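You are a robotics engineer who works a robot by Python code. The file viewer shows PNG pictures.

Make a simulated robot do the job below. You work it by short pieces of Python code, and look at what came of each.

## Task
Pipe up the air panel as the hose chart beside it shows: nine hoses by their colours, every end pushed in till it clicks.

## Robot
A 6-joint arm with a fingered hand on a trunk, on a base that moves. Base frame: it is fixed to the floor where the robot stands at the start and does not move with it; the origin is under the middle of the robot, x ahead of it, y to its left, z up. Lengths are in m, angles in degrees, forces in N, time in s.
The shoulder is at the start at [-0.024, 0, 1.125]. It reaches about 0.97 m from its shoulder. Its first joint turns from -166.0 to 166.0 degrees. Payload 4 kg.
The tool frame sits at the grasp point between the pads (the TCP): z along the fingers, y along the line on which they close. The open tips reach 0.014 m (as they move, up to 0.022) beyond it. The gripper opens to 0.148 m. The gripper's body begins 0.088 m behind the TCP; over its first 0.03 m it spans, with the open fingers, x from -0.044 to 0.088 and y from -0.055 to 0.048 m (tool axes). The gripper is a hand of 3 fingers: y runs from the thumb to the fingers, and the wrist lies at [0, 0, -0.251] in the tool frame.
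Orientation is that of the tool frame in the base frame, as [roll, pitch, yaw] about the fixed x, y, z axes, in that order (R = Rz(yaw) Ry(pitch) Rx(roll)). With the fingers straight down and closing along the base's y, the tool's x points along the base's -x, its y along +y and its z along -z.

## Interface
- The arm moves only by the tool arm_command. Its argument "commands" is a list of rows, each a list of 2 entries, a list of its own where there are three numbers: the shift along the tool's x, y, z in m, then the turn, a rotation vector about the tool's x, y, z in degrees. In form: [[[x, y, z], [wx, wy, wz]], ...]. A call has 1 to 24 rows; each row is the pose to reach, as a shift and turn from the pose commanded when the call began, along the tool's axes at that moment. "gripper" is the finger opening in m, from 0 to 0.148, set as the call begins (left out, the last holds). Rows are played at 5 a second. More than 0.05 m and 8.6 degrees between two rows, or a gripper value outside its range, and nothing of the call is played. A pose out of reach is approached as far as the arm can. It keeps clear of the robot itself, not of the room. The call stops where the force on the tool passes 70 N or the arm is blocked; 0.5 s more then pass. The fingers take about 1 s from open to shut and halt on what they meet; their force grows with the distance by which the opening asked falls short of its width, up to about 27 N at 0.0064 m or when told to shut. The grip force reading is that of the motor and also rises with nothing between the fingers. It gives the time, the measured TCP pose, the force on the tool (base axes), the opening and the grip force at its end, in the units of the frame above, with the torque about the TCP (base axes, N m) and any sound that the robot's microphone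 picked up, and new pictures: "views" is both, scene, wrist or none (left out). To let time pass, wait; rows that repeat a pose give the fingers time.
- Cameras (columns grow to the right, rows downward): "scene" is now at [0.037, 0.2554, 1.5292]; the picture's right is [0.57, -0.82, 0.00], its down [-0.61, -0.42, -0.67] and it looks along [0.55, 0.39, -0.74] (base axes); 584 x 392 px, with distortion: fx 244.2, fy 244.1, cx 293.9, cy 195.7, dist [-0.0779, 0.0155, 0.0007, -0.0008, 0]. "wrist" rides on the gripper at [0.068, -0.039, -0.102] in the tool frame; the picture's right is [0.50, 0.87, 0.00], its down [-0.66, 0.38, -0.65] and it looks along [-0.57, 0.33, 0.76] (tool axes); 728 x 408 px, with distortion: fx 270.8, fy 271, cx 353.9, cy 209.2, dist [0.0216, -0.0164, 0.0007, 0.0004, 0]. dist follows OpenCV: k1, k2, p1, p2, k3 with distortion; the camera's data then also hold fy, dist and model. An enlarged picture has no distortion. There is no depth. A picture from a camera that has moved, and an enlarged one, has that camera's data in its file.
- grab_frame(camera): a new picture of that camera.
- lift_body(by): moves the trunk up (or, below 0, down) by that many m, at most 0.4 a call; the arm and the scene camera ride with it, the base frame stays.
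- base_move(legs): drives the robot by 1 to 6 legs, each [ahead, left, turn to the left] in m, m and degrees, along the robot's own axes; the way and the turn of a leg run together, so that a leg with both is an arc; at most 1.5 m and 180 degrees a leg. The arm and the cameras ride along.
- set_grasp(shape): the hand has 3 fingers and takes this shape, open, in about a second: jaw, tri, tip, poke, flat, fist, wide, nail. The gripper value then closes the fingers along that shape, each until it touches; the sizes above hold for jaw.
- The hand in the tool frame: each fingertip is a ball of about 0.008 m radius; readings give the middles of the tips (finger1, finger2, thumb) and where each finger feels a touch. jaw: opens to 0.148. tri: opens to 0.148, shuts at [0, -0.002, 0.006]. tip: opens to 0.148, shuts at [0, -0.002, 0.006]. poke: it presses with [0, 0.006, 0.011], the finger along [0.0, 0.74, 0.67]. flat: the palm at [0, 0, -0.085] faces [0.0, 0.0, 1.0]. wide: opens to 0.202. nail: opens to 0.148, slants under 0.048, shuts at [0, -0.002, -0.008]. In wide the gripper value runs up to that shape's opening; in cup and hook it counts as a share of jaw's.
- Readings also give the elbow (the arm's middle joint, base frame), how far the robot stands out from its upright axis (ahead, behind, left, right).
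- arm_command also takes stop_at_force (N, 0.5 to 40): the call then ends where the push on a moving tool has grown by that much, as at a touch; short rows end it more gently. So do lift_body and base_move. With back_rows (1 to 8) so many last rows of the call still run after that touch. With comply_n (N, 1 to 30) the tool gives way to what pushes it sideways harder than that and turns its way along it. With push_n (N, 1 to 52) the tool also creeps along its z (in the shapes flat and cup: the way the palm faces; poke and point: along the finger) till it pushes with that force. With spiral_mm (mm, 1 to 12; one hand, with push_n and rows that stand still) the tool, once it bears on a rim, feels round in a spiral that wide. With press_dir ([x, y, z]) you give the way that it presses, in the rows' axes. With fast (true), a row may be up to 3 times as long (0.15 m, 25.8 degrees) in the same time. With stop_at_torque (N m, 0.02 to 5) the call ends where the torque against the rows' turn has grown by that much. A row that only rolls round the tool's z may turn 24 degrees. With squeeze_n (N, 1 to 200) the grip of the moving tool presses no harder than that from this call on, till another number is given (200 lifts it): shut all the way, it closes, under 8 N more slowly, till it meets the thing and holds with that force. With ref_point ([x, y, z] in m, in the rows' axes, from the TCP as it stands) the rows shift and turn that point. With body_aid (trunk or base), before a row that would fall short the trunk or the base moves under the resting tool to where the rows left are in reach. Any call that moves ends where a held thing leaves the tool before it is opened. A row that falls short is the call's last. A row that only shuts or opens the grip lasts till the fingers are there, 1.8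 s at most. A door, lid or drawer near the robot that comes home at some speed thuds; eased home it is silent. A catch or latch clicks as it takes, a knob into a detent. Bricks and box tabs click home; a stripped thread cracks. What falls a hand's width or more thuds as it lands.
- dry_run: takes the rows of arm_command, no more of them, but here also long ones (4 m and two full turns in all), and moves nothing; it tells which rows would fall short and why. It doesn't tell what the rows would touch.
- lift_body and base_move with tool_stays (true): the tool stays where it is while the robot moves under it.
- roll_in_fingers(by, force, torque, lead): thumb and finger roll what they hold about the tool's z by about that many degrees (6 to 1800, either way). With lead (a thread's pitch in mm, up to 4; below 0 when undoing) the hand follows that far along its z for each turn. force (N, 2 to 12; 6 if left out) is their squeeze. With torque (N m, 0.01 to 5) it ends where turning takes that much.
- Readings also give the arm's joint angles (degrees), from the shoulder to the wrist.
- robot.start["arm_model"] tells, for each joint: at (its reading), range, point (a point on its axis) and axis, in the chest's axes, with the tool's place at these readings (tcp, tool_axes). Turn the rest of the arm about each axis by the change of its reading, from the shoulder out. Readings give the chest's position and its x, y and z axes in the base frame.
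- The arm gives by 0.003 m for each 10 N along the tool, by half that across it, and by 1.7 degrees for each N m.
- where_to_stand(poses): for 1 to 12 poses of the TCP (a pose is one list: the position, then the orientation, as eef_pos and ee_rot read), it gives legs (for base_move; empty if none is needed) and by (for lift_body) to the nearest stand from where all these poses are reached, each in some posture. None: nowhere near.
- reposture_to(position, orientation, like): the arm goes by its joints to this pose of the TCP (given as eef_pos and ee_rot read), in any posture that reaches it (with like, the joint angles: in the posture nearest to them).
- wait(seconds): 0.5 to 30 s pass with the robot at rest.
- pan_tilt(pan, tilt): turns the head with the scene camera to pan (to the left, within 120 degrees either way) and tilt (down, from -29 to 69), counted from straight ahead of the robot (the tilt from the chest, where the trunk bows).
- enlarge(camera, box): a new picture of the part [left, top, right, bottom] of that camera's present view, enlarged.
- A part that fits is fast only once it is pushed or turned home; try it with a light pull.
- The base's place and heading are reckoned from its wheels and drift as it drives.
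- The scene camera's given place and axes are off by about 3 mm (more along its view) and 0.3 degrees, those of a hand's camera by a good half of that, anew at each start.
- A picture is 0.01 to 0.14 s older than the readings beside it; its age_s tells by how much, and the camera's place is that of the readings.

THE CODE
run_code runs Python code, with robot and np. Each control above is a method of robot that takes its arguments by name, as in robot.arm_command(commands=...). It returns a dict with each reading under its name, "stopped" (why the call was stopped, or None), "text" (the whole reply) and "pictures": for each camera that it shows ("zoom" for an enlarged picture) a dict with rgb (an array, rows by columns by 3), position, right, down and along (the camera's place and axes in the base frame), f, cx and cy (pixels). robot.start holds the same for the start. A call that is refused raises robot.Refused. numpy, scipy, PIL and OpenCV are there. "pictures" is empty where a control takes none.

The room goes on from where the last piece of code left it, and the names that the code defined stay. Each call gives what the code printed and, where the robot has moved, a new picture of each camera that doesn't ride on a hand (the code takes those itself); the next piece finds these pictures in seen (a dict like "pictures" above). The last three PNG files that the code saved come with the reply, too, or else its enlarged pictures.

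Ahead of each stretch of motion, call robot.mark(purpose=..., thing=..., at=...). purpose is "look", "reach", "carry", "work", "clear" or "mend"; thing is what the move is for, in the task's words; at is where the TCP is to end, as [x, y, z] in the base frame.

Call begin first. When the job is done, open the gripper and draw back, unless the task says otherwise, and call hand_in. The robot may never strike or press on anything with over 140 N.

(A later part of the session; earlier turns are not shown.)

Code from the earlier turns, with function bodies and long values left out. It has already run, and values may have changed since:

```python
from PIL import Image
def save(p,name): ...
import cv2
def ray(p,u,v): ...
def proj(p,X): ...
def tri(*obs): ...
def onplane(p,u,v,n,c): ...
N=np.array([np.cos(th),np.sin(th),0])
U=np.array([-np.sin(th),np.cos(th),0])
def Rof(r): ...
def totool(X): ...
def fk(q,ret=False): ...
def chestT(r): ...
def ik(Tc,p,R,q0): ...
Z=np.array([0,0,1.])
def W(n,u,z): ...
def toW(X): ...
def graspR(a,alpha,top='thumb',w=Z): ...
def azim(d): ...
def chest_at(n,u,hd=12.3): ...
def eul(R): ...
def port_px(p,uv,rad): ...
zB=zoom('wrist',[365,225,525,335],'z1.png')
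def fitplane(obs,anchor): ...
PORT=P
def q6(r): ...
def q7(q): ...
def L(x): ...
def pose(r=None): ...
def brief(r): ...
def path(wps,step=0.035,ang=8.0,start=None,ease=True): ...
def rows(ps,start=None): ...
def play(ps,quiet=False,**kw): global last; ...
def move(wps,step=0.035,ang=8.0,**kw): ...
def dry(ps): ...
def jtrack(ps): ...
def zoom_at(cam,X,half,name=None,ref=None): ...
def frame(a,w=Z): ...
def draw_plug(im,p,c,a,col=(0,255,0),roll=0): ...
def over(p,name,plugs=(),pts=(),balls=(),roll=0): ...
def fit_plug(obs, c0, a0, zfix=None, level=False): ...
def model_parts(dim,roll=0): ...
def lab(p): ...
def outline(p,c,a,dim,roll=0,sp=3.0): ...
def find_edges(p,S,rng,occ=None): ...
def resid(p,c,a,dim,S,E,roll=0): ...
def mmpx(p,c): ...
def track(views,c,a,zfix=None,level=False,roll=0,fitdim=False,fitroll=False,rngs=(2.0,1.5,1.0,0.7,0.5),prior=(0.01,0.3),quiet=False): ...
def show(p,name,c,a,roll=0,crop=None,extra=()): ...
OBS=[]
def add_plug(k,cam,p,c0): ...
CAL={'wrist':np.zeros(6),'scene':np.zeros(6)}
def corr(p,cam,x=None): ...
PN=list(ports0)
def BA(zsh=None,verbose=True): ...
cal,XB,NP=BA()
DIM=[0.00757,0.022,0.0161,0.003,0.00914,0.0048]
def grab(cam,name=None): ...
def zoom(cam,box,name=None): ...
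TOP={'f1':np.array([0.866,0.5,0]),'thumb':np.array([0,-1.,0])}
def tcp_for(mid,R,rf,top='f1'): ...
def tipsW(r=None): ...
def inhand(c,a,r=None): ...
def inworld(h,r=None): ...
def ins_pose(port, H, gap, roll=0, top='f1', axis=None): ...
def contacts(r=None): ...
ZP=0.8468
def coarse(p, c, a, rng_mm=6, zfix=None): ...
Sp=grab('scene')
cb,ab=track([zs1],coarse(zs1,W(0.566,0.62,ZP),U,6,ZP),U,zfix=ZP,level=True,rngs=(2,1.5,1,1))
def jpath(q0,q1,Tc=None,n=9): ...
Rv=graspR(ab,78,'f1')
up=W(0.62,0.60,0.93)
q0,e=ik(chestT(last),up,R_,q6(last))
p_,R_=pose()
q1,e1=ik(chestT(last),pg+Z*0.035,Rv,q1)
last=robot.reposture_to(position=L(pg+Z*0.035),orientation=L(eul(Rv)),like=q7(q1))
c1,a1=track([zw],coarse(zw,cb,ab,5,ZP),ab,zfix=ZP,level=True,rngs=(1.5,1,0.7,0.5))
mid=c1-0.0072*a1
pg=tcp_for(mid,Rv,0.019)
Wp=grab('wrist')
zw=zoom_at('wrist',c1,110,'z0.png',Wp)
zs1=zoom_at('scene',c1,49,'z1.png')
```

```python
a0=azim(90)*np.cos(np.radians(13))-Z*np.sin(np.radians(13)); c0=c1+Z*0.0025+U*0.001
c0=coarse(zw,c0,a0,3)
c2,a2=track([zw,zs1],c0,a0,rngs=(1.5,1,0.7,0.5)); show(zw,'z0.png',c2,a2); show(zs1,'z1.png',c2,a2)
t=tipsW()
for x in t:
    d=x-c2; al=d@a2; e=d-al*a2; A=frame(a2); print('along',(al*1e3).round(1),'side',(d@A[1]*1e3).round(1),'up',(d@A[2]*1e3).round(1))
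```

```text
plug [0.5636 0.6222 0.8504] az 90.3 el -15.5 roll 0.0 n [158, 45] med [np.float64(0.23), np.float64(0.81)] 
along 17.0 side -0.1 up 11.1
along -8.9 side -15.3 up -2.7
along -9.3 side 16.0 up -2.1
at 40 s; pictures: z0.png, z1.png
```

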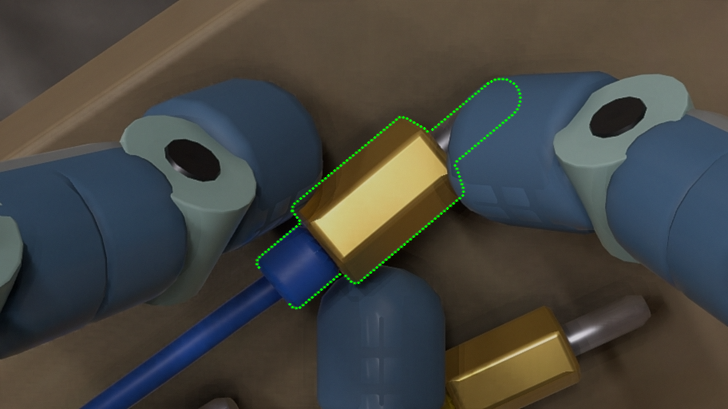

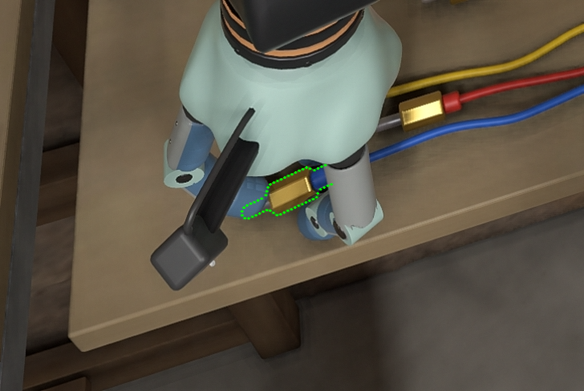

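```python
def rel(c,a):
    A=frame(a,pose()[1]@TOP['f1'])
    print('tips in plug frame (along,side,up) mm',[(np.array([(x-c)@v for v in A])*1e3).round(1).tolist() for x in tipsW()],'alpha',np.degrees(np.arccos(a@pose()[1][:,2])).round(1))
play([pose()]*3,gripper=0.0,squeeze_n=6); contacts()
Wp=grab('wrist'); zw=zoom_at('wrist',c2,110,'z0.png',Wp)
p_,R_=pose()
play([(p_+Z*d,R_) for d in (0.004,0.010,0.018,0.025)]); contacts()
Wp=grab('wrist'); zw=zoom_at('wrist',c2+Z*0.025,110,'z1.png',Wp); zs1=zoom_at('scene',c2+Z*0.025,49,'z2.png')
```

```text
t 41.6 tcp(W) [0.5639 0.6215 0.8596] F(W) [-0.1  1.1  4.8] M [0.04, 0.06, 0.04] w 0.0178 grip 4.9 q [-31.2  35.6 106.   14.5  26.4 -12.1] stop None
    mean force: [-0.4, 0.77, 2.43]
    fingertips: [[0.0104, 0.006, 0.0039], [-0.0097, 0.0073, 0.0036], [-0.0007, -0.0126, 0.0043]]
    touch: [[0.0089, 0.0042, 0.0122], [-0.0078, 0.0004, 0.0072], [-0.0037, -0.0094, 0.0072]]
    joints allow a turn about the tool's z of: [180.0, -160.0]
tips [[0.564, 0.6341, 0.8583], [0.5751, 0.6176, 0.8551], [0.5534, 0.6157, 0.8539]]
  touch [0.5632 0.6337 0.8497] rel [-0.8 -0.4 -8.6]
  touch [0.5682 0.6166 0.8512] rel [-6.9 -1.  -3.9]
  touch [0.5577 0.6153 0.8509] rel [ 4.3 -0.4 -3. ]
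t 43.1 tcp(W) [0.5645 0.6203 0.8814] F(W) [ 0.1 -1.3 -0.6] M [0.01, -0.02, 0.04] w 0.0136 grip 2.7 q [-31.3  32.9 106.   13.   29.  -10.3] stop None
    fingertips: [[0.0092, 0.0051, 0.0034], [-0.012, 0.0044, 0.0051], [0.0, -0.0128, 0.0043]]
    touch: [-, [-0.013, -0.0002, 0.0127], [-0.0033, -0.008, 0.0075]]
    joints allow a turn about the tool's z of: [180.0, -160.0]
tips [[0.5643, 0.6313, 0.8803], [0.5743, 0.6133, 0.8747], [0.5534, 0.6149, 0.8759]]
  touch [0.5708 0.6118 0.8666] rel [-3.5 -1.5 -8.1]
  touch [0.5592 0.6151 0.8726] rel [ 5.8  0.2 -3.2]
at 43 s; pictures: scene, z0.png, z1.png, z2.png
```

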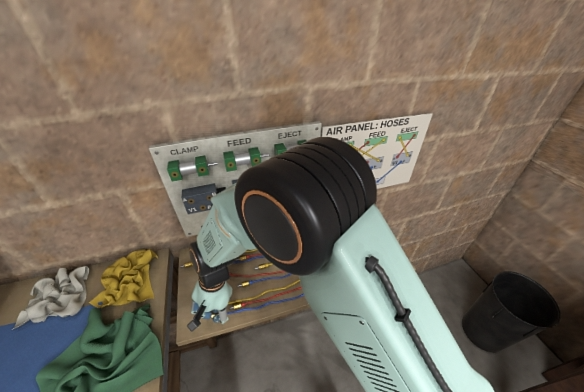

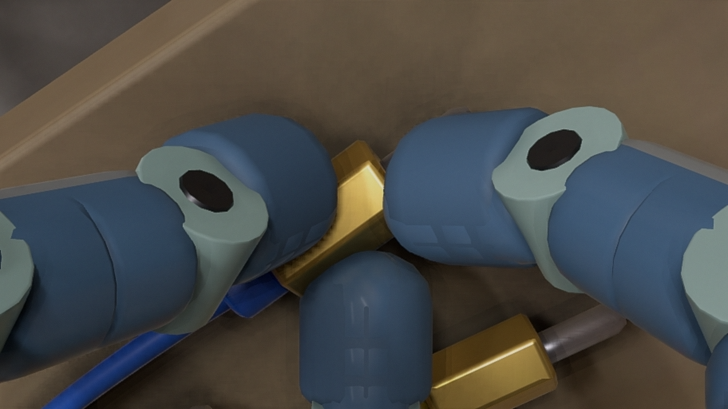

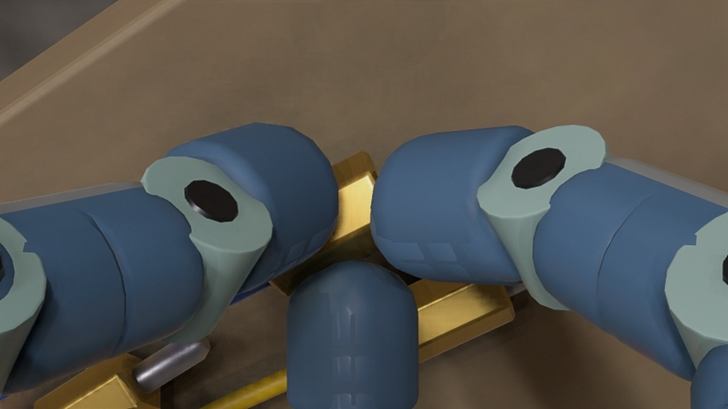

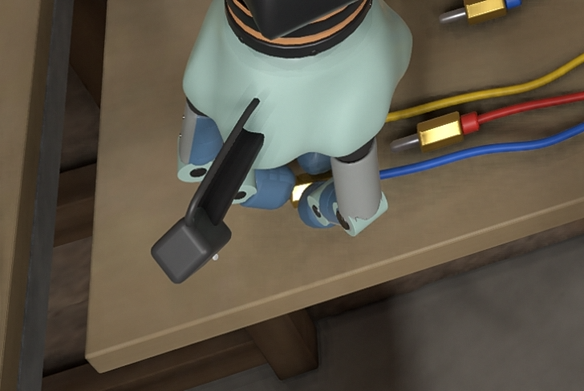

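```python
print(last['text'])
Wp=grab('wrist','w.png')
zw=zoom_at('wrist',tipsW().mean(0)-Z*0.005,62,'z0.png',Wp)
over(zw,'z1.png',balls=[(t,0.008) for t in tipsW()],pts=[pose()[0]+pose()[1]@np.array(t) for t in last['touch'] if t is not None and not isinstance(t,str) and len(t)==3])
zs1=zoom_at('scene',tipsW().mean(0)-Z*0.005,30,'z2.png')
```

```text
clock: 43.1
eef_pos: [0.4194, 0.7263, 0.8814]
ee_rot: [173.9, -10.3, 132.7]
ft_force: [0.4, -1.2, -0.6]
moment: [0.01, -0.02, 0.04]
gripper_width: 0.0136
grasp_force: 2.7
shape: jaw
fingertips: [[0.0092, 0.0051, 0.0034], [-0.012, 0.0044, 0.0051], [0.0, -0.0128, 0.0043]]
touch: [-, [-0.013, -0.0002, 0.0127], [-0.0033, -0.008, 0.0075]]
joint angles: [-31.3, 32.9, 0.0, 106.0, 13.0, 29.0, -10.3]
elbow: [0.2766, 0.5076, 1.3874]
joints allow a turn about the tool's z of: [180.0, -160.0]
trunk travel left (down, up): [-0.275, 0.042]
robot x, y, heading: [0.0929, 0.3428, 12.0]
stands out: [0.456, 0.278, 0.356, 0.26]
chest position: [0.0414, 0.3316, 1.1297]
chest axes: [[0.9691, 0.2082, -0.1322], [-0.2101, 0.9777, 0.0], [0.1293, 0.0278, 0.9912]]
head pan, tilt: [-17.9, 40.0]
at 43 s; pictures: z0.png, z1.png, z2.png
```

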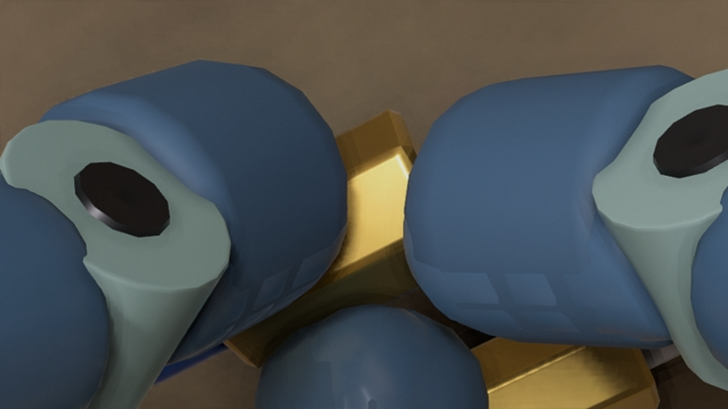

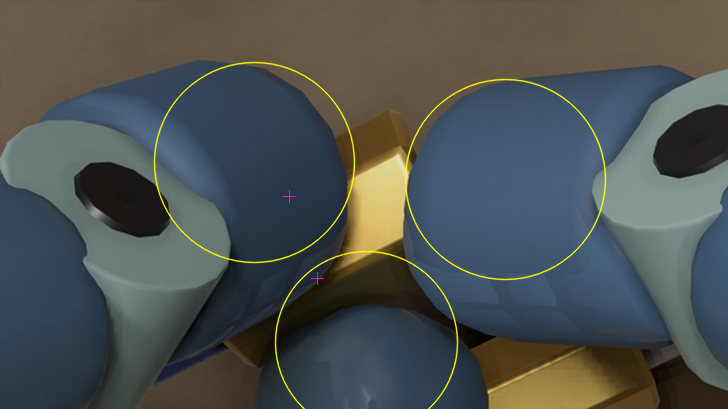

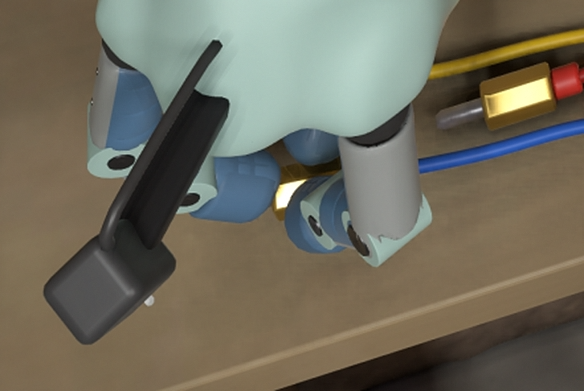

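```python
play([pose()]*3,gripper=0.0,squeeze_n=12); contacts()
Wp=grab('wrist'); zw=zoom_at('wrist',tipsW().mean(0)-Z*0.005,90,'z0.png',Wp); zs1=zoom_at('scene',tipsW().mean(0)-Z*0.005,40,'z1.png')
```

```text
t 43.9 tcp(W) [0.5645 0.6204 0.8813] F(W) [ 0.4  0.7 -0.2] M [0.0, 0.0, -0.01] w 0.0099 grip 8.1 q [-31.3  32.9 106.   13.   29.  -10.4] stop None
    mean force: [-0.18, 0.04, 0.25]
    fingertips: [[0.0067, 0.0038, 0.0033], [-0.0111, 0.0054, 0.0059], [-0.0004, -0.0101, 0.0043]]
    touch: [[0.0046, 0.0027, 0.0124], [-0.0108, 0.0011, 0.0134], [-0.0028, -0.0081, 0.01]]
    joints allow a turn about the tool's z of: [180.0, -160.0]
tips [[0.5645, 0.6286, 0.8797], [0.5747, 0.6148, 0.8741], [0.556, 0.616, 0.876]]
  touch [0.5646 0.6282 0.8703] rel [ 0.1 -0.4 -9.4]
  touch [0.5709 0.6145 0.8664] rel [-3.9 -0.3 -7.7]
  touch [0.5589 0.6161 0.8702] rel [ 2.9  0.1 -5.8]
at 44 s; pictures: scene, z0.png, z1.png
```

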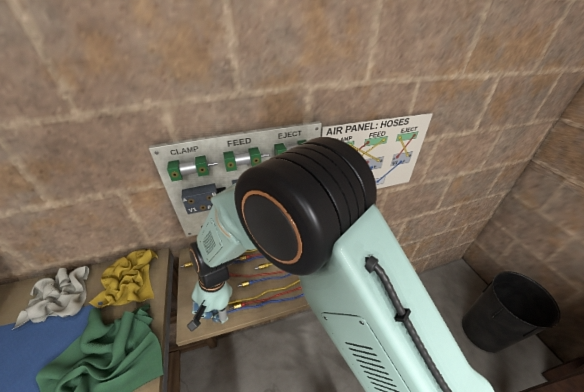

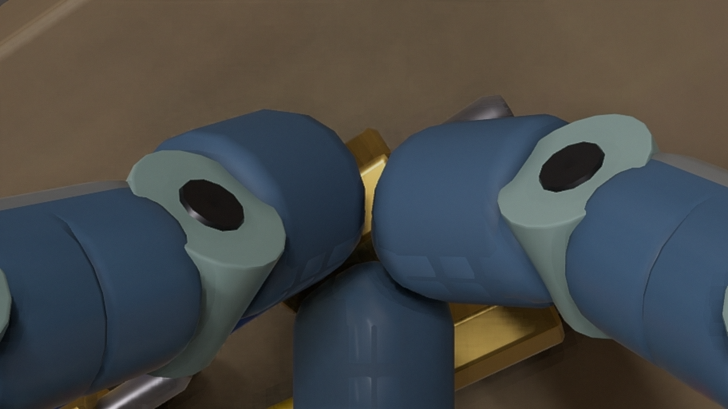

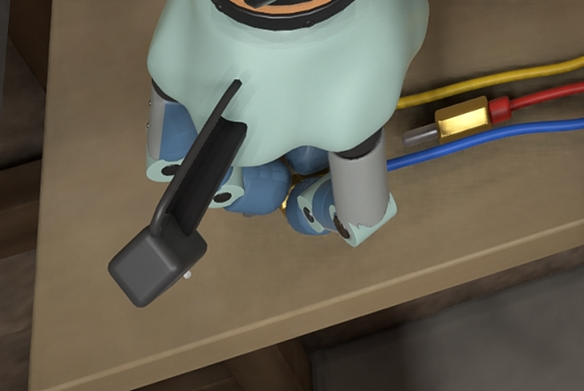

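```python
best=[]
for el in (-5,-15,-25,-35):
  for zz in (0.862,0.866):
    a0=azim(90)*np.cos(np.radians(el))+Z*np.sin(np.radians(el))
    c0=onplane(zw,490,116,Z,zz+a0[2]*0.024)-a0*0.024
    print(el,zz,toW(c0))
a0=azim(90)*np.cos(np.radians(-20))+Z*np.sin(np.radians(-20)); c0=onplane(zw,490,116,Z,0.864+a0[2]*0.024)-a0*0.024
over(zw,'z0.png',[(c0,a0)]); over(zs1,'z1.png',[(c0,a0)]); rel(c0,a0)
```

```text
-5 0.862 [0.5702 0.615  0.862 ]
-5 0.866 [0.5681 0.6149 0.866 ]
-15 0.862 [0.5724 0.6159 0.862 ]
-15 0.866 [0.5703 0.6158 0.866 ]
-25 0.862 [0.5746 0.6175 0.862 ]
-25 0.866 [0.5724 0.6173 0.866 ]
-35 0.862 [0.5765 0.6197 0.862 ]
-35 0.866 [0.5744 0.6195 0.866 ]
tips in plug frame (along,side,up) mm [[6.0, 8.0, 18.8], [-5.1, -2.3, 8.9], [-4.6, 16.5, 11.0]] alpha 58.0
at 44 s; pictures: z0.png, z1.png
```

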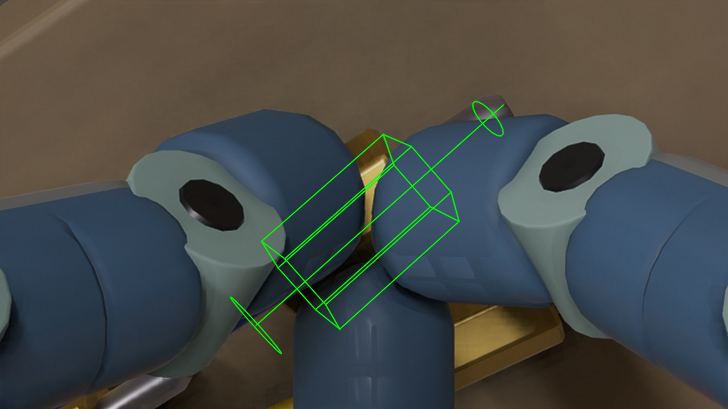

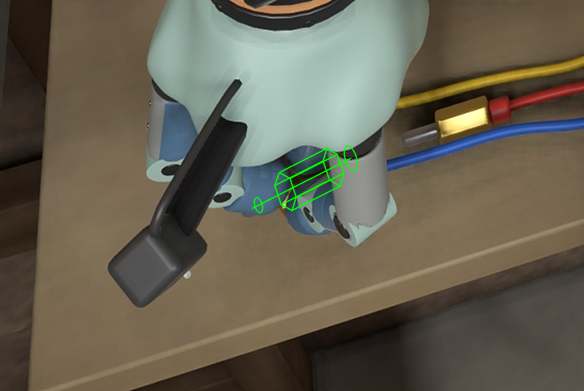

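```python
p_,R_=pose()
move([(p_+W(0.003,0,-0.0175),R_)],step=0.008,quiet=True)
p_,R_=pose()
play([(p_,R_)],gripper=0.028,quiet=True)
Rn=graspR(azim(90),52,'f1')
move([(p_+Z*0.02,R_),(W(0.568,0.605,0.925),Rn)],step=0.02,quiet=True)
last=robot.set_grasp(shape='nail'); brief(last)
move([(W(0.568,0.610,0.895),Rn)],gripper=0.026); contacts()
```

```text
t 48.5 tcp(W) [0.5661 0.6043 0.9238] F(W) [0.  0.5 0.6] M [0.02, -0.05, 0.0] w 0.1473 grip 0.1 q [-18.1  28.2 116.2  68.2  36.3 -71.9] stop None
    fingertips: [[0.07, 0.0401, 0.0075], [-0.0703, 0.0398, 0.0071], [-0.0005, -0.0819, 0.0067]]
t 49.1 tcp(W) [0.5673 0.6113 0.8962] F(W) [0.1 0.1 0. ] M [0.05, -0.01, 0.0] w 0.1267 grip 0.0 q [-18.4  32.7 115.   73.   35.7 -77.2] stop None
    fingertips: [[0.0588, 0.0333, 0.0066], [-0.0566, 0.0334, 0.0059], [0.0, -0.0669, 0.0062]]
    joints allow a turn about the tool's z of: [250.0, -90.0]
tips [[0.5673, 0.6683, 0.9331], [0.6243, 0.5895, 0.871], [0.5091, 0.5891, 0.871]]
at 49 s; pictures: scene
```

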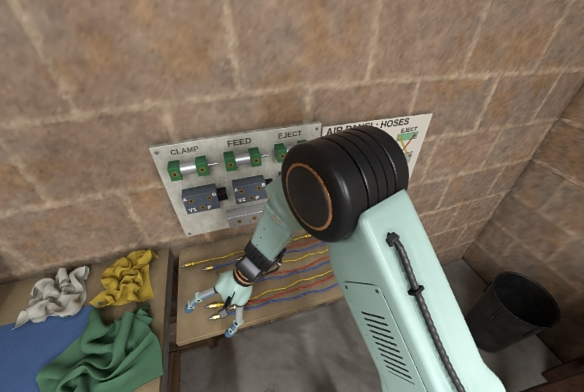

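```python
Wp=grab('wrist','w.png'); zs1=zoom_at('scene',pose()[0]-0.02*pose()[1][:,2],49,'z1.png')
zw=zoom_at('wrist',W(0.568,0.615,ZP),120,'z0.png',Wp)
```

```text
at 51 s; pictures: w.png, z1.png, z0.png
```

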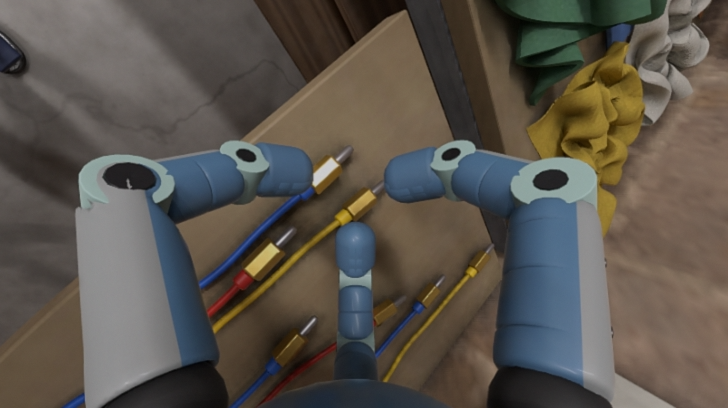

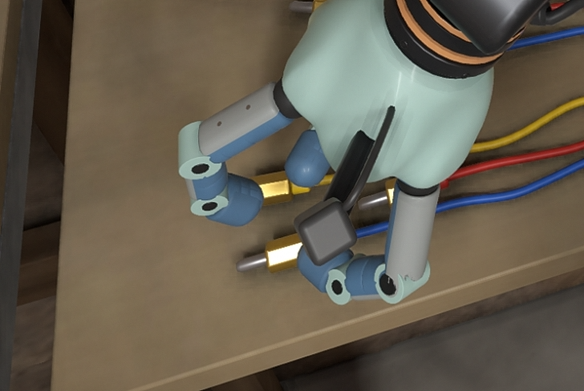

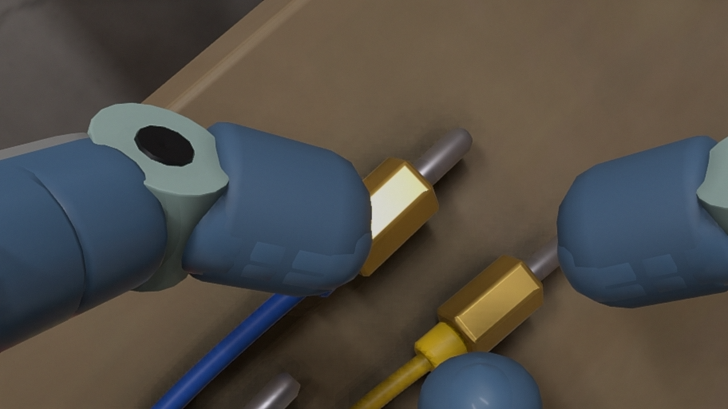

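```python
p_,R_=pose()
def joint_at(p,uv,hw=0.010):
    p_,R_=pose(); o,d=ray(p,*uv); o=R_.T@(o-p_); d=R_.T@d
    return o+d*(hw-o[0])/d[0]
print('DIP',joint_at(zw,(164,146)),'PIP',joint_at(Wp,(129,176)))
print('tip end',joint_at(zw,(372,228),0.0), 'tip mid',joint_at(zw,(315,218),0.0))
c1,a1=track([zw],coarse(zw,onplane(zw,388,213,Z,ZP),U,4,ZP),U,zfix=ZP,level=True,rngs=(1.5,1,0.7,0.5)); show(zw,'z0.png',c1,a1);
print(toW(p_))
```

```text
DIP [ 0.01   -0.0469 -0.0197] PIP [ 0.01   -0.0671 -0.0496]
tip end [ 0.     -0.0182 -0.0023] tip mid [ 0.     -0.0266 -0.006 ]
plug [0.5722 0.6159 0.8468] az 89.2 el -0.0 roll 0.0 n [131] med [np.float64(0.18)] 
[0.5673 0.6113 0.8962]
at 51 s; pictures: z0.png
```

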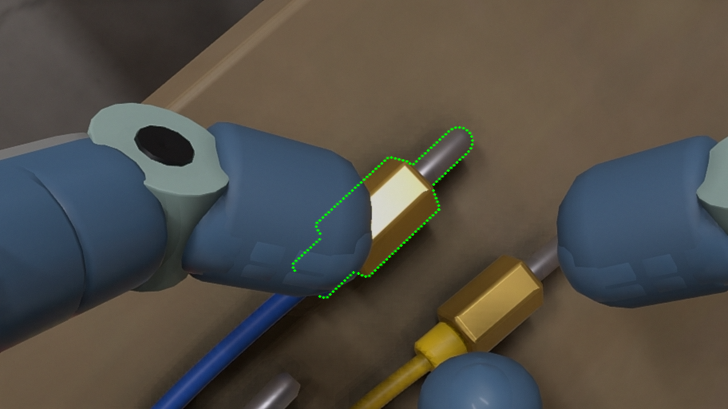

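```python
def tcp_for(mid,R,rf,top='f1',zt=0.006): return mid-R@(-0.5*rf*TOP[top]+np.array([0,0,zt]))
Rn=graspR(a1,52,'f1')
mid=c1-0.0075*a1; mid[2]=0.847; pg=tcp_for(mid,Rn,0.022,zt=-0.006)
move([(pg+Z*0.018,Rn)],step=0.01,gripper=0.022); contacts()
t=tipsW(); m=(t[1]+t[2])/2; print(toW(mid-m)); p_,R_=pose()
move([(p_+mid-m,Rn)],step=0.005,stop_at_force=3); contacts()
Wp=grab('wrist'); zw=zoom_at('wrist',c1,110,'z0.png',Wp); zs1=zoom_at('scene',c1,40,'z1.png')
```

```text
t 52.0 tcp(W) [0.5714 0.6188 0.8669] F(W) [-0.3 -1.2 -0.2] M [0.03, -0.02, 0.04] w 0.0213 grip 0.1 q [-19.4  36.7 113.4  77.2  33.7 -81.4] stop None
    fingertips: [[0.016, 0.0089, -0.0082], [-0.0164, 0.0089, -0.0078], [0.0004, -0.0184, -0.008]]
    joints allow a turn about the tool's z of: [250.0, -90.0]
tips [[0.5711, 0.6282, 0.8846], [0.5872, 0.6062, 0.8672], [0.5552, 0.607, 0.8677]]
[ 0.0009  0.0018 -0.0204]
t 53.7 tcp(W) [0.573  0.6205 0.8533] F(W) [-0.4 -0.3  0.4] M [-0.02, -0.05, 0.0] w 0.0216 grip 0.0 q [-19.6  38.5 113.   80.   33.1 -83.9] stop stopped in row 6: the force on the tool changed by as much as was asked; the commanded pose now lies on the row's line, as far along as the tool got
    fingertips: [[0.016, 0.0089, -0.0082], [-0.0164, 0.0089, -0.0078], [0.0004, -0.0184, -0.008]]
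    touch: [-, [-0.0275, 0.0187, -0.0044], -]
    joints allow a turn about the tool's z of: [250.0, -90.0]
    stopped in row 6: the force on the tool changed by as much as was asked; the commanded pose now lies on the row's line, as far along as the tool got
tips [[0.5728, 0.6299, 0.871], [0.5887, 0.6077, 0.8536], [0.5567, 0.6088, 0.8541]]
  touch [0.6028 0.6058 0.8481] rel [14.  -1.9 -5.5]
at 54 s; pictures: scene, z0.png, z1.png
```

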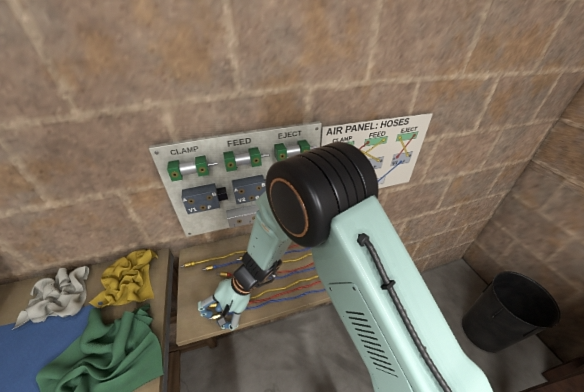

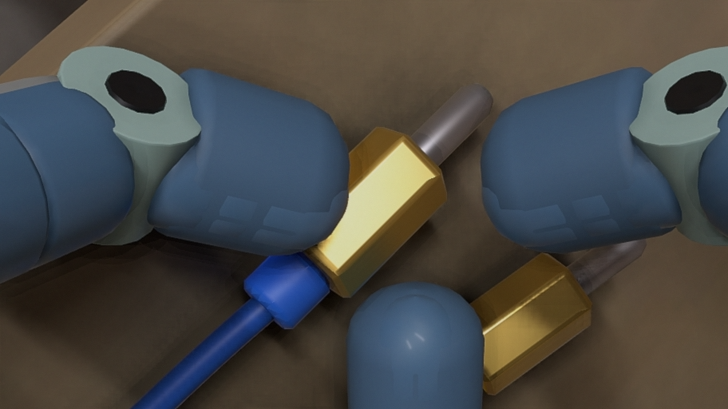

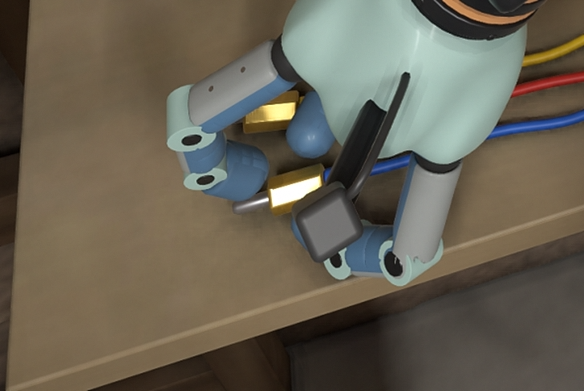

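```python
p_,R_=pose()
move([(p_+W(-0.011,0,-0.002),Rn),(p_+W(-0.011,0,-0.009),Rn)],step=0.004,stop_at_force=4); contacts()
Wp=grab('wrist'); zw=zoom_at('wrist',c1-N*0.01,110,'z0.png',Wp); zs1=zoom_at('scene',c1,40,'z1.png')
c2,a2=track([zw],coarse(zw,c1-N*0.009,a1,4,ZP),a1,zfix=ZP,level=True,rngs=(2,1.5,1,0.7,0.5)); show(zw,'z0.png',c2,a2); rel(c2,a2)
```

```text
t 56.2 tcp(W) [0.5622 0.6216 0.8508] F(W) [2.3 0.1 3.6] M [-0.04, -0.18, 0.08] w 0.0219 grip 0.0 q [-19.8  38.2 115.   83.1  33.2 -87.3] stop stopped in row 5: the force on the tool changed by as much as was asked; the commanded pose now lies on the row's line, as far along as the tool got
    fingertips: [[0.016, 0.0089, -0.0082], [-0.0169, 0.0104, -0.008], [0.0004, -0.0184, -0.008]]
    touch: [-, [-0.0296, 0.021, -0.0062], -]
    joints allow a turn about the tool's z of: [260.0, -80.0]
    stopped in row 5: the force on the tool changed by as much as was asked; the commanded pose now lies on the row's line, as far along as the tool got
tips [[0.562, 0.6309, 0.8686], [0.5795, 0.609, 0.8513], [0.5459, 0.6099, 0.8515]]
  touch [0.595  0.6054 0.8464] rel [15.5 -3.6 -4.9]
plug [0.5673 0.6156 0.8468] az 90.9 el 0.0 roll 0.0 n [193] med [np.float64(0.46)] 
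tips in plug frame (along,side,up) mm [[15.4, 5.8, 21.6], [-6.8, -11.9, 4.9], [-5.3, 21.6, 4.0]] alpha 51.7
at 56 s; pictures: scene, z1.png, z0.png
```

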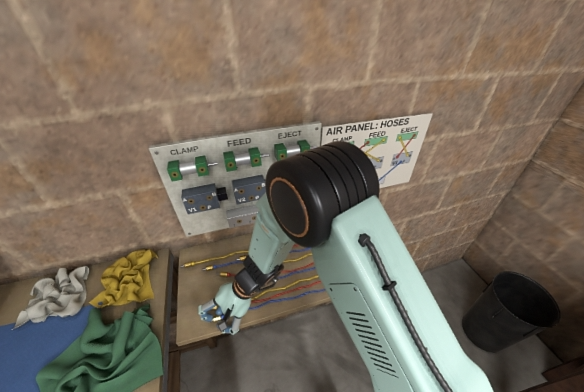

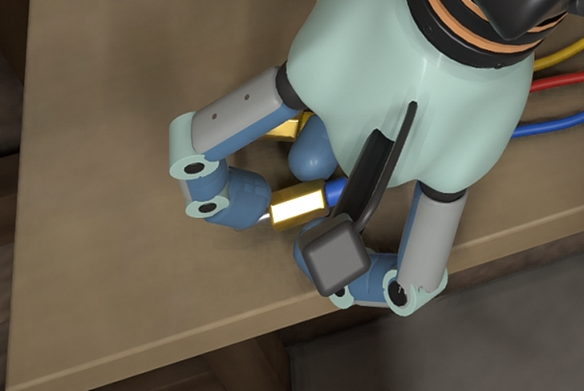

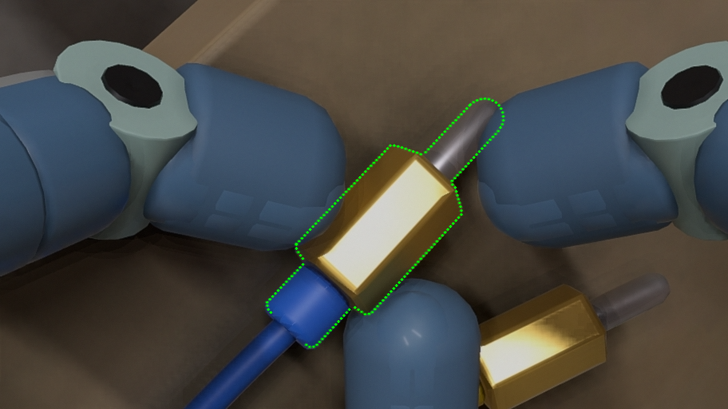

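```python
p_,R_=pose()
play([(p_+W(0.002,0,-0.001),R_)]*4,gripper=0.0,squeeze_n=5); contacts()
Wp=grab('wrist'); zw=zoom_at('wrist',c2,110,'z0.png',Wp); zw_a=zw
p_,R_=pose()
play([(p_+Z*d,R_) for d in (0.004,0.010,0.018,0.025)]); contacts()
Wp=grab('wrist'); zw=zoom_at('wrist',c2+Z*0.023,110,'z1.png',Wp); zs1=zoom_at('scene',c2+Z*0.025,40,'z2.png')
```

```text
t 57.6 tcp(W) [0.5624 0.6217 0.8505] F(W) [-0.6 -1.3  3.4] M [-0.05, -0.05, -0.03] w 0.0101 grip 4.9 q [-19.7  38.3 114.7  82.4  33.5 -86.5] stop None
    mean force: [0.9, -1.06, 3.34]
    fingertips: [[0.0051, 0.0025, -0.0095], [-0.0131, 0.0091, -0.008], [0.0004, -0.0153, -0.0082]]
    touch: [[-0.0023, 0.0019, -0.0034], [-0.0126, 0.0053, -0.0008], [-0.0053, -0.0098, 0.0002]]
    joints allow a turn about the tool's z of: [260.0, -80.0]
tips [[0.5621, 0.6202, 0.8615], [0.5767, 0.6111, 0.8525], [0.5488, 0.6111, 0.8524]]
  touch [0.5652 0.6187 0.8525] rel [ 3.1 -1.5 -9. ]
  touch [0.5732 0.6145 0.846 ] rel [-3.5  3.4 -6.5]
  touch [0.5565 0.6144 0.8445] rel [ 7.7  3.4 -8. ]
t 58.9 tcp(W) [0.5623 0.6212 0.8782] F(W) [ 0.4 -0.2  0. ] M [0.02, 0.0, 0.01] w 0.0077 grip 3.7 q [-19.8  34.9 115.4  78.4  34.  -81.5] stop None
    fingertips: [[0.0031, 0.0004, -0.0111], [-0.0112, 0.0092, -0.0076], [0.0004, -0.0153, -0.0082]]
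    touch: [[-0.0033, -0.0015, -0.0036], [-0.0091, 0.0025, 0.0003], [-0.0053, -0.0102, 0.0006]]
    joints allow a turn about the tool's z of: [250.0, -90.0]
tips [[0.5611, 0.6165, 0.8887], [0.5758, 0.6122, 0.8809], [0.5487, 0.6106, 0.8801]]
  touch [0.5626 0.6161 0.8788] rel [ 1.5 -0.4 -9.9]
  touch [0.569  0.6161 0.8738] rel [-6.8  3.8 -7.1]
  touch [0.556  0.6141 0.8717] rel [ 7.3  3.5 -8.4]
at 59 s; pictures: scene, z0.png, z1.png, z2.png
```

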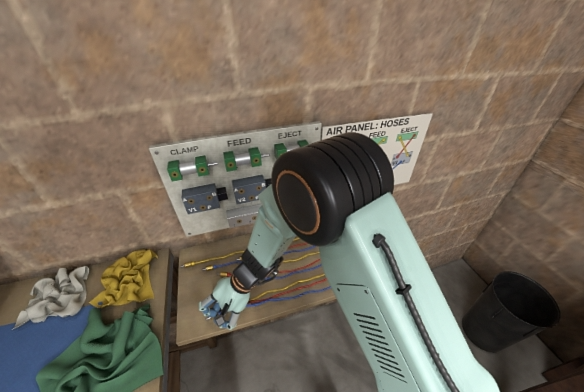

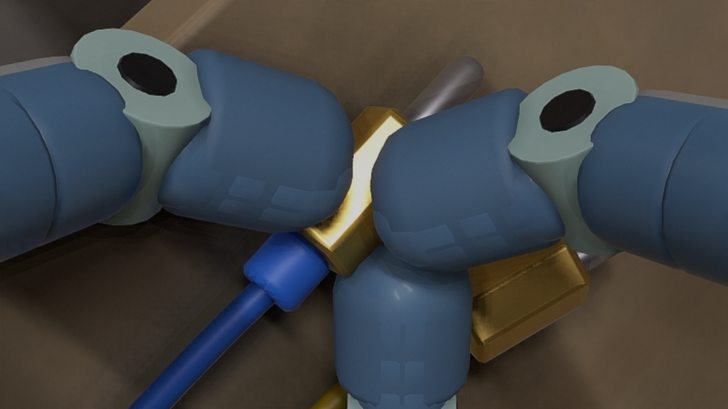

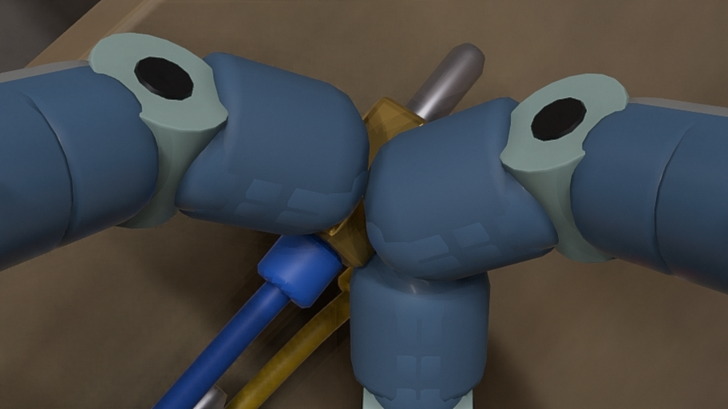

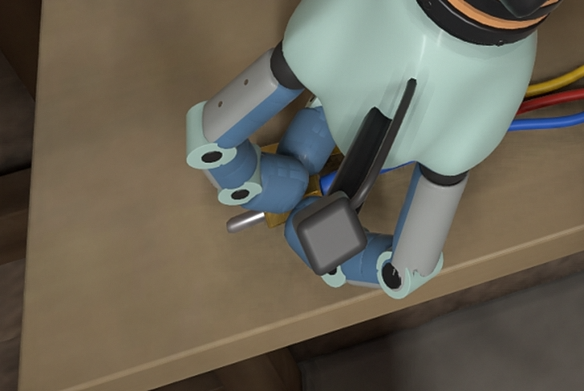

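```python
zw=zoom_at('wrist',c2+Z*0.025,75,None,Wp)
def rel(c,a):
    p_,R_=pose(); A=frame(a,R_@TOP['f1'])
    print('tips in plug frame (along,side,up) mm',[(np.array([(x-c)@v for v in A])*1e3).round(1).tolist() for x in tipsW()],'alpha',np.degrees(np.arccos(a@R_[:,2])).round(1))
    T=last.get('touch') or []
    print('touch in plug frame',[(np.array([(p_+R_@np.array(t)-c)@v for v in A])*1e3).round(1).tolist() for t in T if t is not None and not isinstance(t,str) and len(t)==3])
zw1=zoom_at('wrist',c2+Z*0.023,110,None,Wp)
TIPC=DIM[1]/2+DIM[2]-DIM[3]; COLC=-DIM[1]/2-DIM[4]/2
c0,a0=fit_plug([(zw1,TIPC,468,59,.0003),(zw1,COLC,301,270,.0003),(zs1,TIPC,236,225,.001)],W(.563,.617,.873),U)
c3,a3=track([zw,zs1],c0,a0,rngs=(1,0.7,0.5)); show(zw,'z0.png',c3,a3); show(zs1,'z1.png',c3,a3); rel(c3,a3)
```

```text
plug [0.5568 0.615  0.8837] az 89.0 el -11.5 res 0.41
plug [0.5609 0.6167 0.8768] az 87.4 el -13.5 roll 0.0 n [101, 42] med [np.float64(0.38), np.float64(0.45)] 
tips in plug frame (along,side,up) mm [[-2.9, -0.5, 11.5], [-4.6, -15.1, 2.8], [-7.3, 11.9, 2.0]] alpha 38.1
touch in plug frame [[-1.0, -1.7, 1.8], [0.4, -8.0, -3.1], [-1.6, 4.9, -5.4]]
at 59 s; pictures: z0.png, z1.png
```

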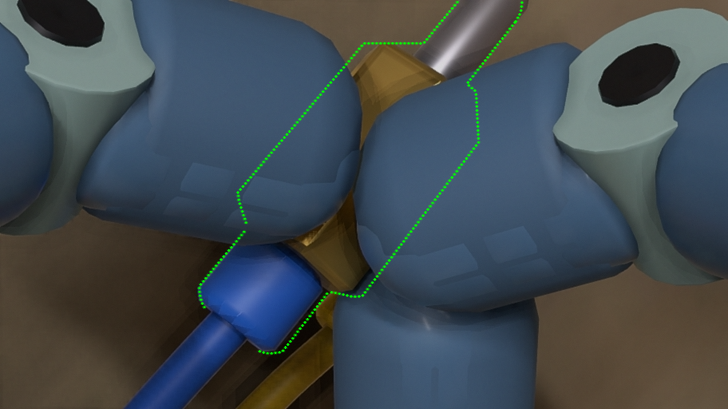

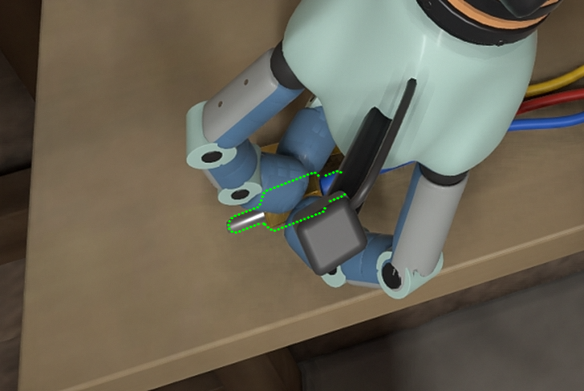

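```python
c3=onplane(zw,*proj(zw,c3),Z,0.8725); H=inhand(c3,a3); print(H)
p_,R_=pose()
robot.mark(purpose='carry',thing='blue hose end to manifold port 1',at=L(ins_pose('M1',H,-0.016)[0]))
move([(W(0.59,0.59,0.93),graspR(azim(75),50,'f1'))],step=0.025); contacts()
last=robot.lift_body(by=-0.22,tool_stays=True); print(last['text'])
```

```text
(array([-0.006 , -0.0019,  0.0024]), array([0.5189, 0.3333, 0.7872]))
t 60.1 tcp(W) [0.5903 0.5908 0.9296] F(W) [ 0.5  0.6 -0.2] M [0.0, -0.02, 0.03] w 0.0076 grip 3.3 q [-16.8  26.7 119.9  84.6  31.4 -76.3] stop None
    fingertips: [[0.0031, 0.0004, -0.0111], [-0.0112, 0.0092, -0.0076], [0.0004, -0.0153, -0.0082]]
    touch: [[-0.003, -0.0003, -0.0038], [-0.0085, 0.0028, 0.0007], [-0.0051, -0.0095, -0.0005]]
    joints allow a turn about the tool's z of: [250.0, -90.0]
tips [[0.5879, 0.5864, 0.94], [0.6012, 0.5789, 0.9322], [0.5745, 0.5837, 0.9312]]
  touch [0.5904 0.5861 0.9308] rel [ 2.4 -0.3 -9.2]
  touch [0.5957 0.5851 0.9252] rel [-5.5  6.3 -6.9]
  touch [0.5829 0.5851 0.9241] rel [ 8.4  1.4 -7.1]
clock: 63.9
eef_pos: [0.4513, 0.7033, 0.929]
ee_rot: [157.3, -33.7, 124.5]
ft_force: [0.1, 0.5, 0.0]
moment: [0.0, -0.01, -0.03]
gripper_width: 0.0077
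grasp_force: 3.2
shape: nail
fingertips: [[0.0031, 0.0004, -0.0111], [-0.0112, 0.0092, -0.0076], [0.0004, -0.0153, -0.0082]]
touch: [[-0.0032, -0.001, -0.0039], [-0.0097, 0.0028, -0.0006], [-0.0046, -0.0103, -0.0001]]
joint angles: [-19.7, -2.1, 0.0, 109.3, 42.2, 44.7, -23.9]
elbow: [0.1783, 0.3712, 1.2594]
trunk travel left (down, up): [-0.055, 0.262]
robot x, y, heading: [0.0929, 0.3428, 12.0]
stands out: [0.476, 0.315, 0.356, 0.26]
chest position: [0.0426, 0.3307, 0.9085]
chest axes: [[0.9506, 0.2043, -0.2338], [-0.2101, 0.9777, 0.0], [0.2286, 0.0491, 0.9723]]
head pan, tilt: [-17.9, 40.0]
at 64 s; pictures: scene
```

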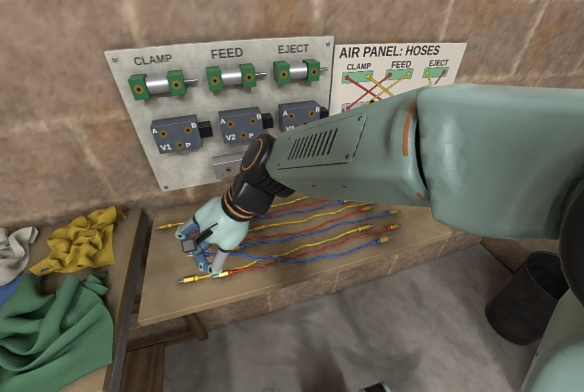

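```python
Sp=grab('scene'); print(toW(Sp['position']))
def add_ports(cam,ref,keys,half,radmm=14):
    out=[]
    for k in keys:
        u,v=proj(ref,PORT[k]); h,w=ref['rgb'].shape[:2]
        if not(5<u<w-5 and 5<v<h-5) or (PORT[k]-ref['position'])@ref['along']<0.02: continue
        z=zoom_at(cam,PORT[k],half,None,ref); uv=proj(z,PORT[k]); e=port_px(z,uv,radmm*mmpx(z,PORT[k]))
        if e is None: continue
        dia=max(e[1])/mmpx(z,PORT[k])
        print(k,cam,'off mm',((e[0]-uv)/mmpx(z,PORT[k])).round(1),'dia',round(dia,1),'ratio',round(min(e[1])/max(e[1]),2))
        if 17<dia<23: out.append((k,cam,z['raw'],*e[0]))
    return out
new=add_ports('scene',Sp,['CL','CR','FL','FR','EL','ER','V1A','V1B','V1P','V2A','V2B','V2P','V3A'],49)
OBS+=new
cal,XB,NP_=BA(zsh=0.8468)
c,a=inworld(H); zs1=zoom_at('scene',c,49,'z1.png',Sp)
```

```text
[0.2567 0.4982 1.3169]
CL scene off mm [-0.3  0.2] dia 21.2 ratio 0.73
CR scene off mm [-0.3  0.2] dia 19.9 ratio 0.8
FL scene off mm [-0.2  0.2] dia 18.6 ratio 0.87
FR scene off mm [-0.   0.1] dia 17.8 ratio 0.91
EL scene off mm [0.  0.1] dia 18.0 ratio 0.87
ER scene off mm [-0.1  0. ] dia 18.3 ratio 0.81
V1A scene off mm [-0.4  0.4] dia 19.2 ratio 0.78
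V1B scene off mm [-0.3  0.4] dia 18.4 ratio 0.83
V1P scene off mm [-0.4  0.5] dia 18.4 ratio 0.79
V2A scene off mm [-0.2  0.4] dia 16.9 ratio 0.93
V2B scene off mm [-0.1  0.4] dia 16.4 ratio 0.97
V2P scene off mm [-0.2  0.4] dia 16.6 ratio 0.92
V3A scene off mm [0.1 0.4] dia 16.9 ratio 0.89
wrist [-0.73  0.5   2.94  0.03 -0.04 -0.06] [0.84 0.74 1.09 0.1  0.11 0.13]
scene [-0.83 -2.2   0.58  0.08 -0.29  0.1 ] [1.63 1.87 1.54 0.12 0.11 0.13]
yaw 11.855995120337072 0.22823905340349732 plane sd 1.1807547222446597 plug z 0.8468763063619136 0.3117377825023435 rms 0.2407131286390968
[]
M1 [0.8032 0.4988 0.9715]
M3 [0.8024 0.3986 0.9715]
V1P [0.8039 0.5937 1.0585]
CL [0.8043 0.6357 1.1864]
ER [0.8015 0.2755 1.1864]
blue3 [0.7335 0.6178 0.8469]
screw [0.8444 0.6689 0.9249]
at 64 s; pictures: z1.png
```

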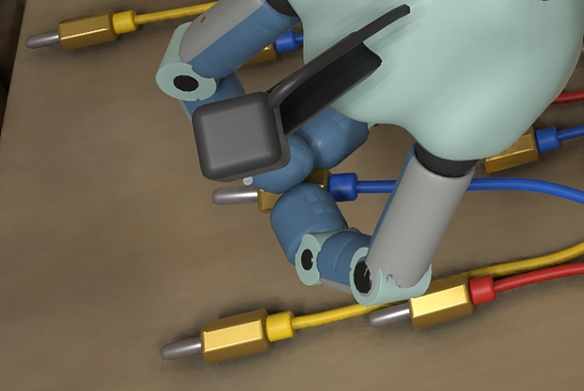

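```python
CAL.update(cal); PORT.update({k:XB[k] for k in PN}); NP=NP_
for k,cam,p,u,v in OBS:
    if cam=='wrist' and k in('yel1','red3','blue3') and p is not zB:
        q=corr(p,'wrist'); track([q],onplane(q,u,v,Z,0.8468),U,zfix=0.8468,level=True,fitdim=True,rngs=(1,0.7,0.5))
Wp=grab('wrist'); Sp=grab('scene'); c,a=inworld(H)
zs1=zoom_at('scene',c,40,None,Sp); zw=zoom_at('wrist',c,90,None,Wp)
c4,a4=track([zw,zs1],c,a,rngs=(1.5,1,0.7,0.5)); show(zw,'z0.png',c4,a4); show(zs1,'z1.png',c4,a4); rel(c4,a4); print(inhand(c4,a4))
```

```text
plug [0.6167 0.6233 0.8468] az 89.6 el -0.0 roll 0.0 n [344] med [np.float64(0.16)] [ 7.4832 21.6974 15.9014  2.9507  9.0084  4.7696]
plug [0.7335 0.6179 0.8468] az 88.8 el -0.0 roll 0.0 n [236] med [np.float64(0.16)] [ 7.4907 21.7005 15.8619  3.035   9.0319  4.7479]
plug [0.7512 0.512  0.8468] az 89.6 el -0.0 roll 0.0 n [332] med [np.float64(0.12)] [ 7.4935 22.0033 20.7446  2.9904  8.9339  4.7786]
plug [0.5938 0.5878 0.9191] az 75.7 el -8.4 roll 0.0 n [94, 46] med [np.float64(0.95), np.float64(1.03)] 
tips in plug frame (along,side,up) mm [[-5.5, 5.1, 19.7], [-8.3, -9.7, 11.5], [-10.0, 17.3, 10.1]] alpha 41.8
touch in plug frame [[-4.2, 3.1, 10.3], [-4.3, -3.5, 5.4], [-5.2, 10.4, 3.4]]
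(array([-0.0089, -0.0009,  0.0061]), array([0.5807, 0.3265, 0.7458]))
at 64 s; pictures: z0.png, z1.png
```

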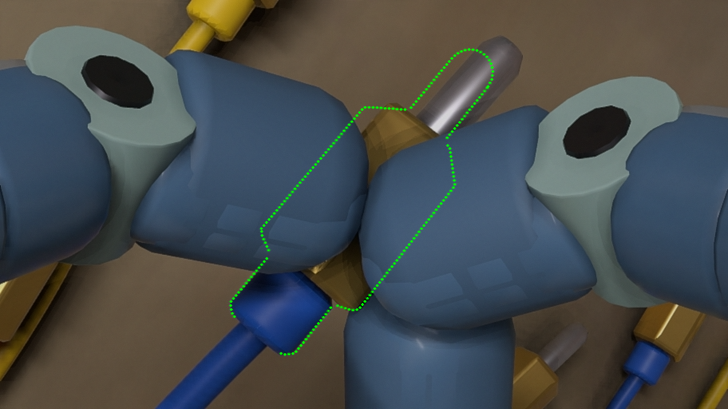

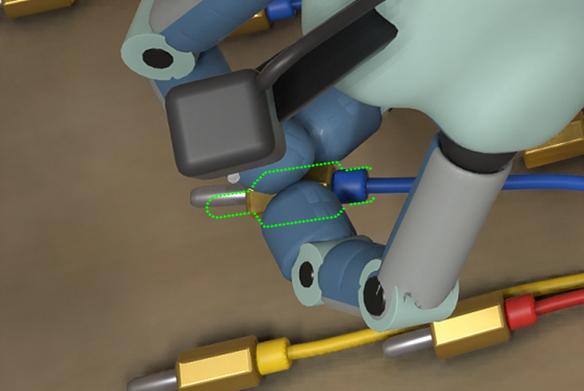

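```python
DIM=[0.00752,0.0218,0.01595,0.003,0.00902,0.00478]
def fmask(p):
    if '_fm' not in p:
        rgb=cv2.GaussianBlur(np.asarray(p['rgb']).astype('float32'),(0,0),1.2)+1; r_,g_,b_=rgb[...,0],rgb[...,1],rgb[...,2]
        blue=(b_>1.25*r_)&(g_>1.12*r_)&(g_>0.60*b_)
        mint=(g_>1.08*r_)&(g_>0.98*b_)
        m=cv2.morphologyEx((blue|mint).astype('uint8'),cv2.MORPH_OPEN,np.ones((7,7),'uint8'))
        p['_fm']=cv2.dilate(m,np.ones((5,5),'uint8'))>0
    return p['_fm']
_fe=find_edges if '_fe' not in globals() else _fe
def find_edges(p,S,rng,occ=None):
    m=fmask(p); h,w=m.shape
    at=lambda P:m[np.clip(np.round(P[:,1]).astype(int),0,h-1),np.clip(np.round(P[:,0]).astype(int),0,w-1)]
    S,E=_fe(p,S,rng)
    ok=~(at(E)|at(E-3*S[:,6:8]))
    return S[ok],E[ok]
c0,a0=fit_plug([(zw,TIPC,497,62,.0003),(zw,COLC,283,312,.0003),(zs1,TIPC,201,197,.0005),(zs1,COLC,351,185,.0005)],c,a)
c4,a4=track([zw,zs1],c0,a0,rngs=(1,0.7,0.5,0.4)); rel(c4,a4); print(inhand(c4,a4))
c5,a5=track([zw],c0,a0,rngs=(1,0.7,0.5,0.4)); rel(c5,a5); print(inhand(c5,a5))
im=show(zw,None,c4,a4); im[fmask(zw)]//=2; Image.fromarray(im).save('z0.png'); show(zs1,'z1.png',c4,a4);
```

```text
plug [0.59   0.5874 0.9266] az 78.5 el -0.4 res 2.39
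plug [0.5926 0.5877 0.9222] az 82.2 el 6.5 roll 0.0 n [135, 59] med [np.float64(0.3), np.float64(1.02)] 
tips in plug frame (along,side,up) mm [[0.2, 6.8, 16.3], [-6.3, -8.3, 11.7], [-5.2, 18.2, 6.1]] alpha 57.0
touch in plug frame [[-1.2, 3.4, 7.4], [-3.3, -3.7, 3.8], [-3.1, 9.8, -0.2]]
(array([-0.0069, -0.001 ,  0.0035]), array([0.7787, 0.3109, 0.545 ]))
plug [0.5928 0.5878 0.9219] az 82.3 el 6.7 roll 0.0 n [138] med [np.float64(0.26)] 
tips in plug frame (along,side,up) mm [[0.3, 7.1, 16.6], [-6.3, -8.1, 12.0], [-5.1, 18.4, 6.3]] alpha 57.1
touch in plug frame [[-1.2, 3.6, 7.7], [-3.3, -3.5, 4.1], [-3.1, 10.0, -0.0]]
(array([-0.0071, -0.0009,  0.0038]), array([0.7805, 0.3099, 0.5429]))
at 64 s; pictures: z0.png, z1.png
```

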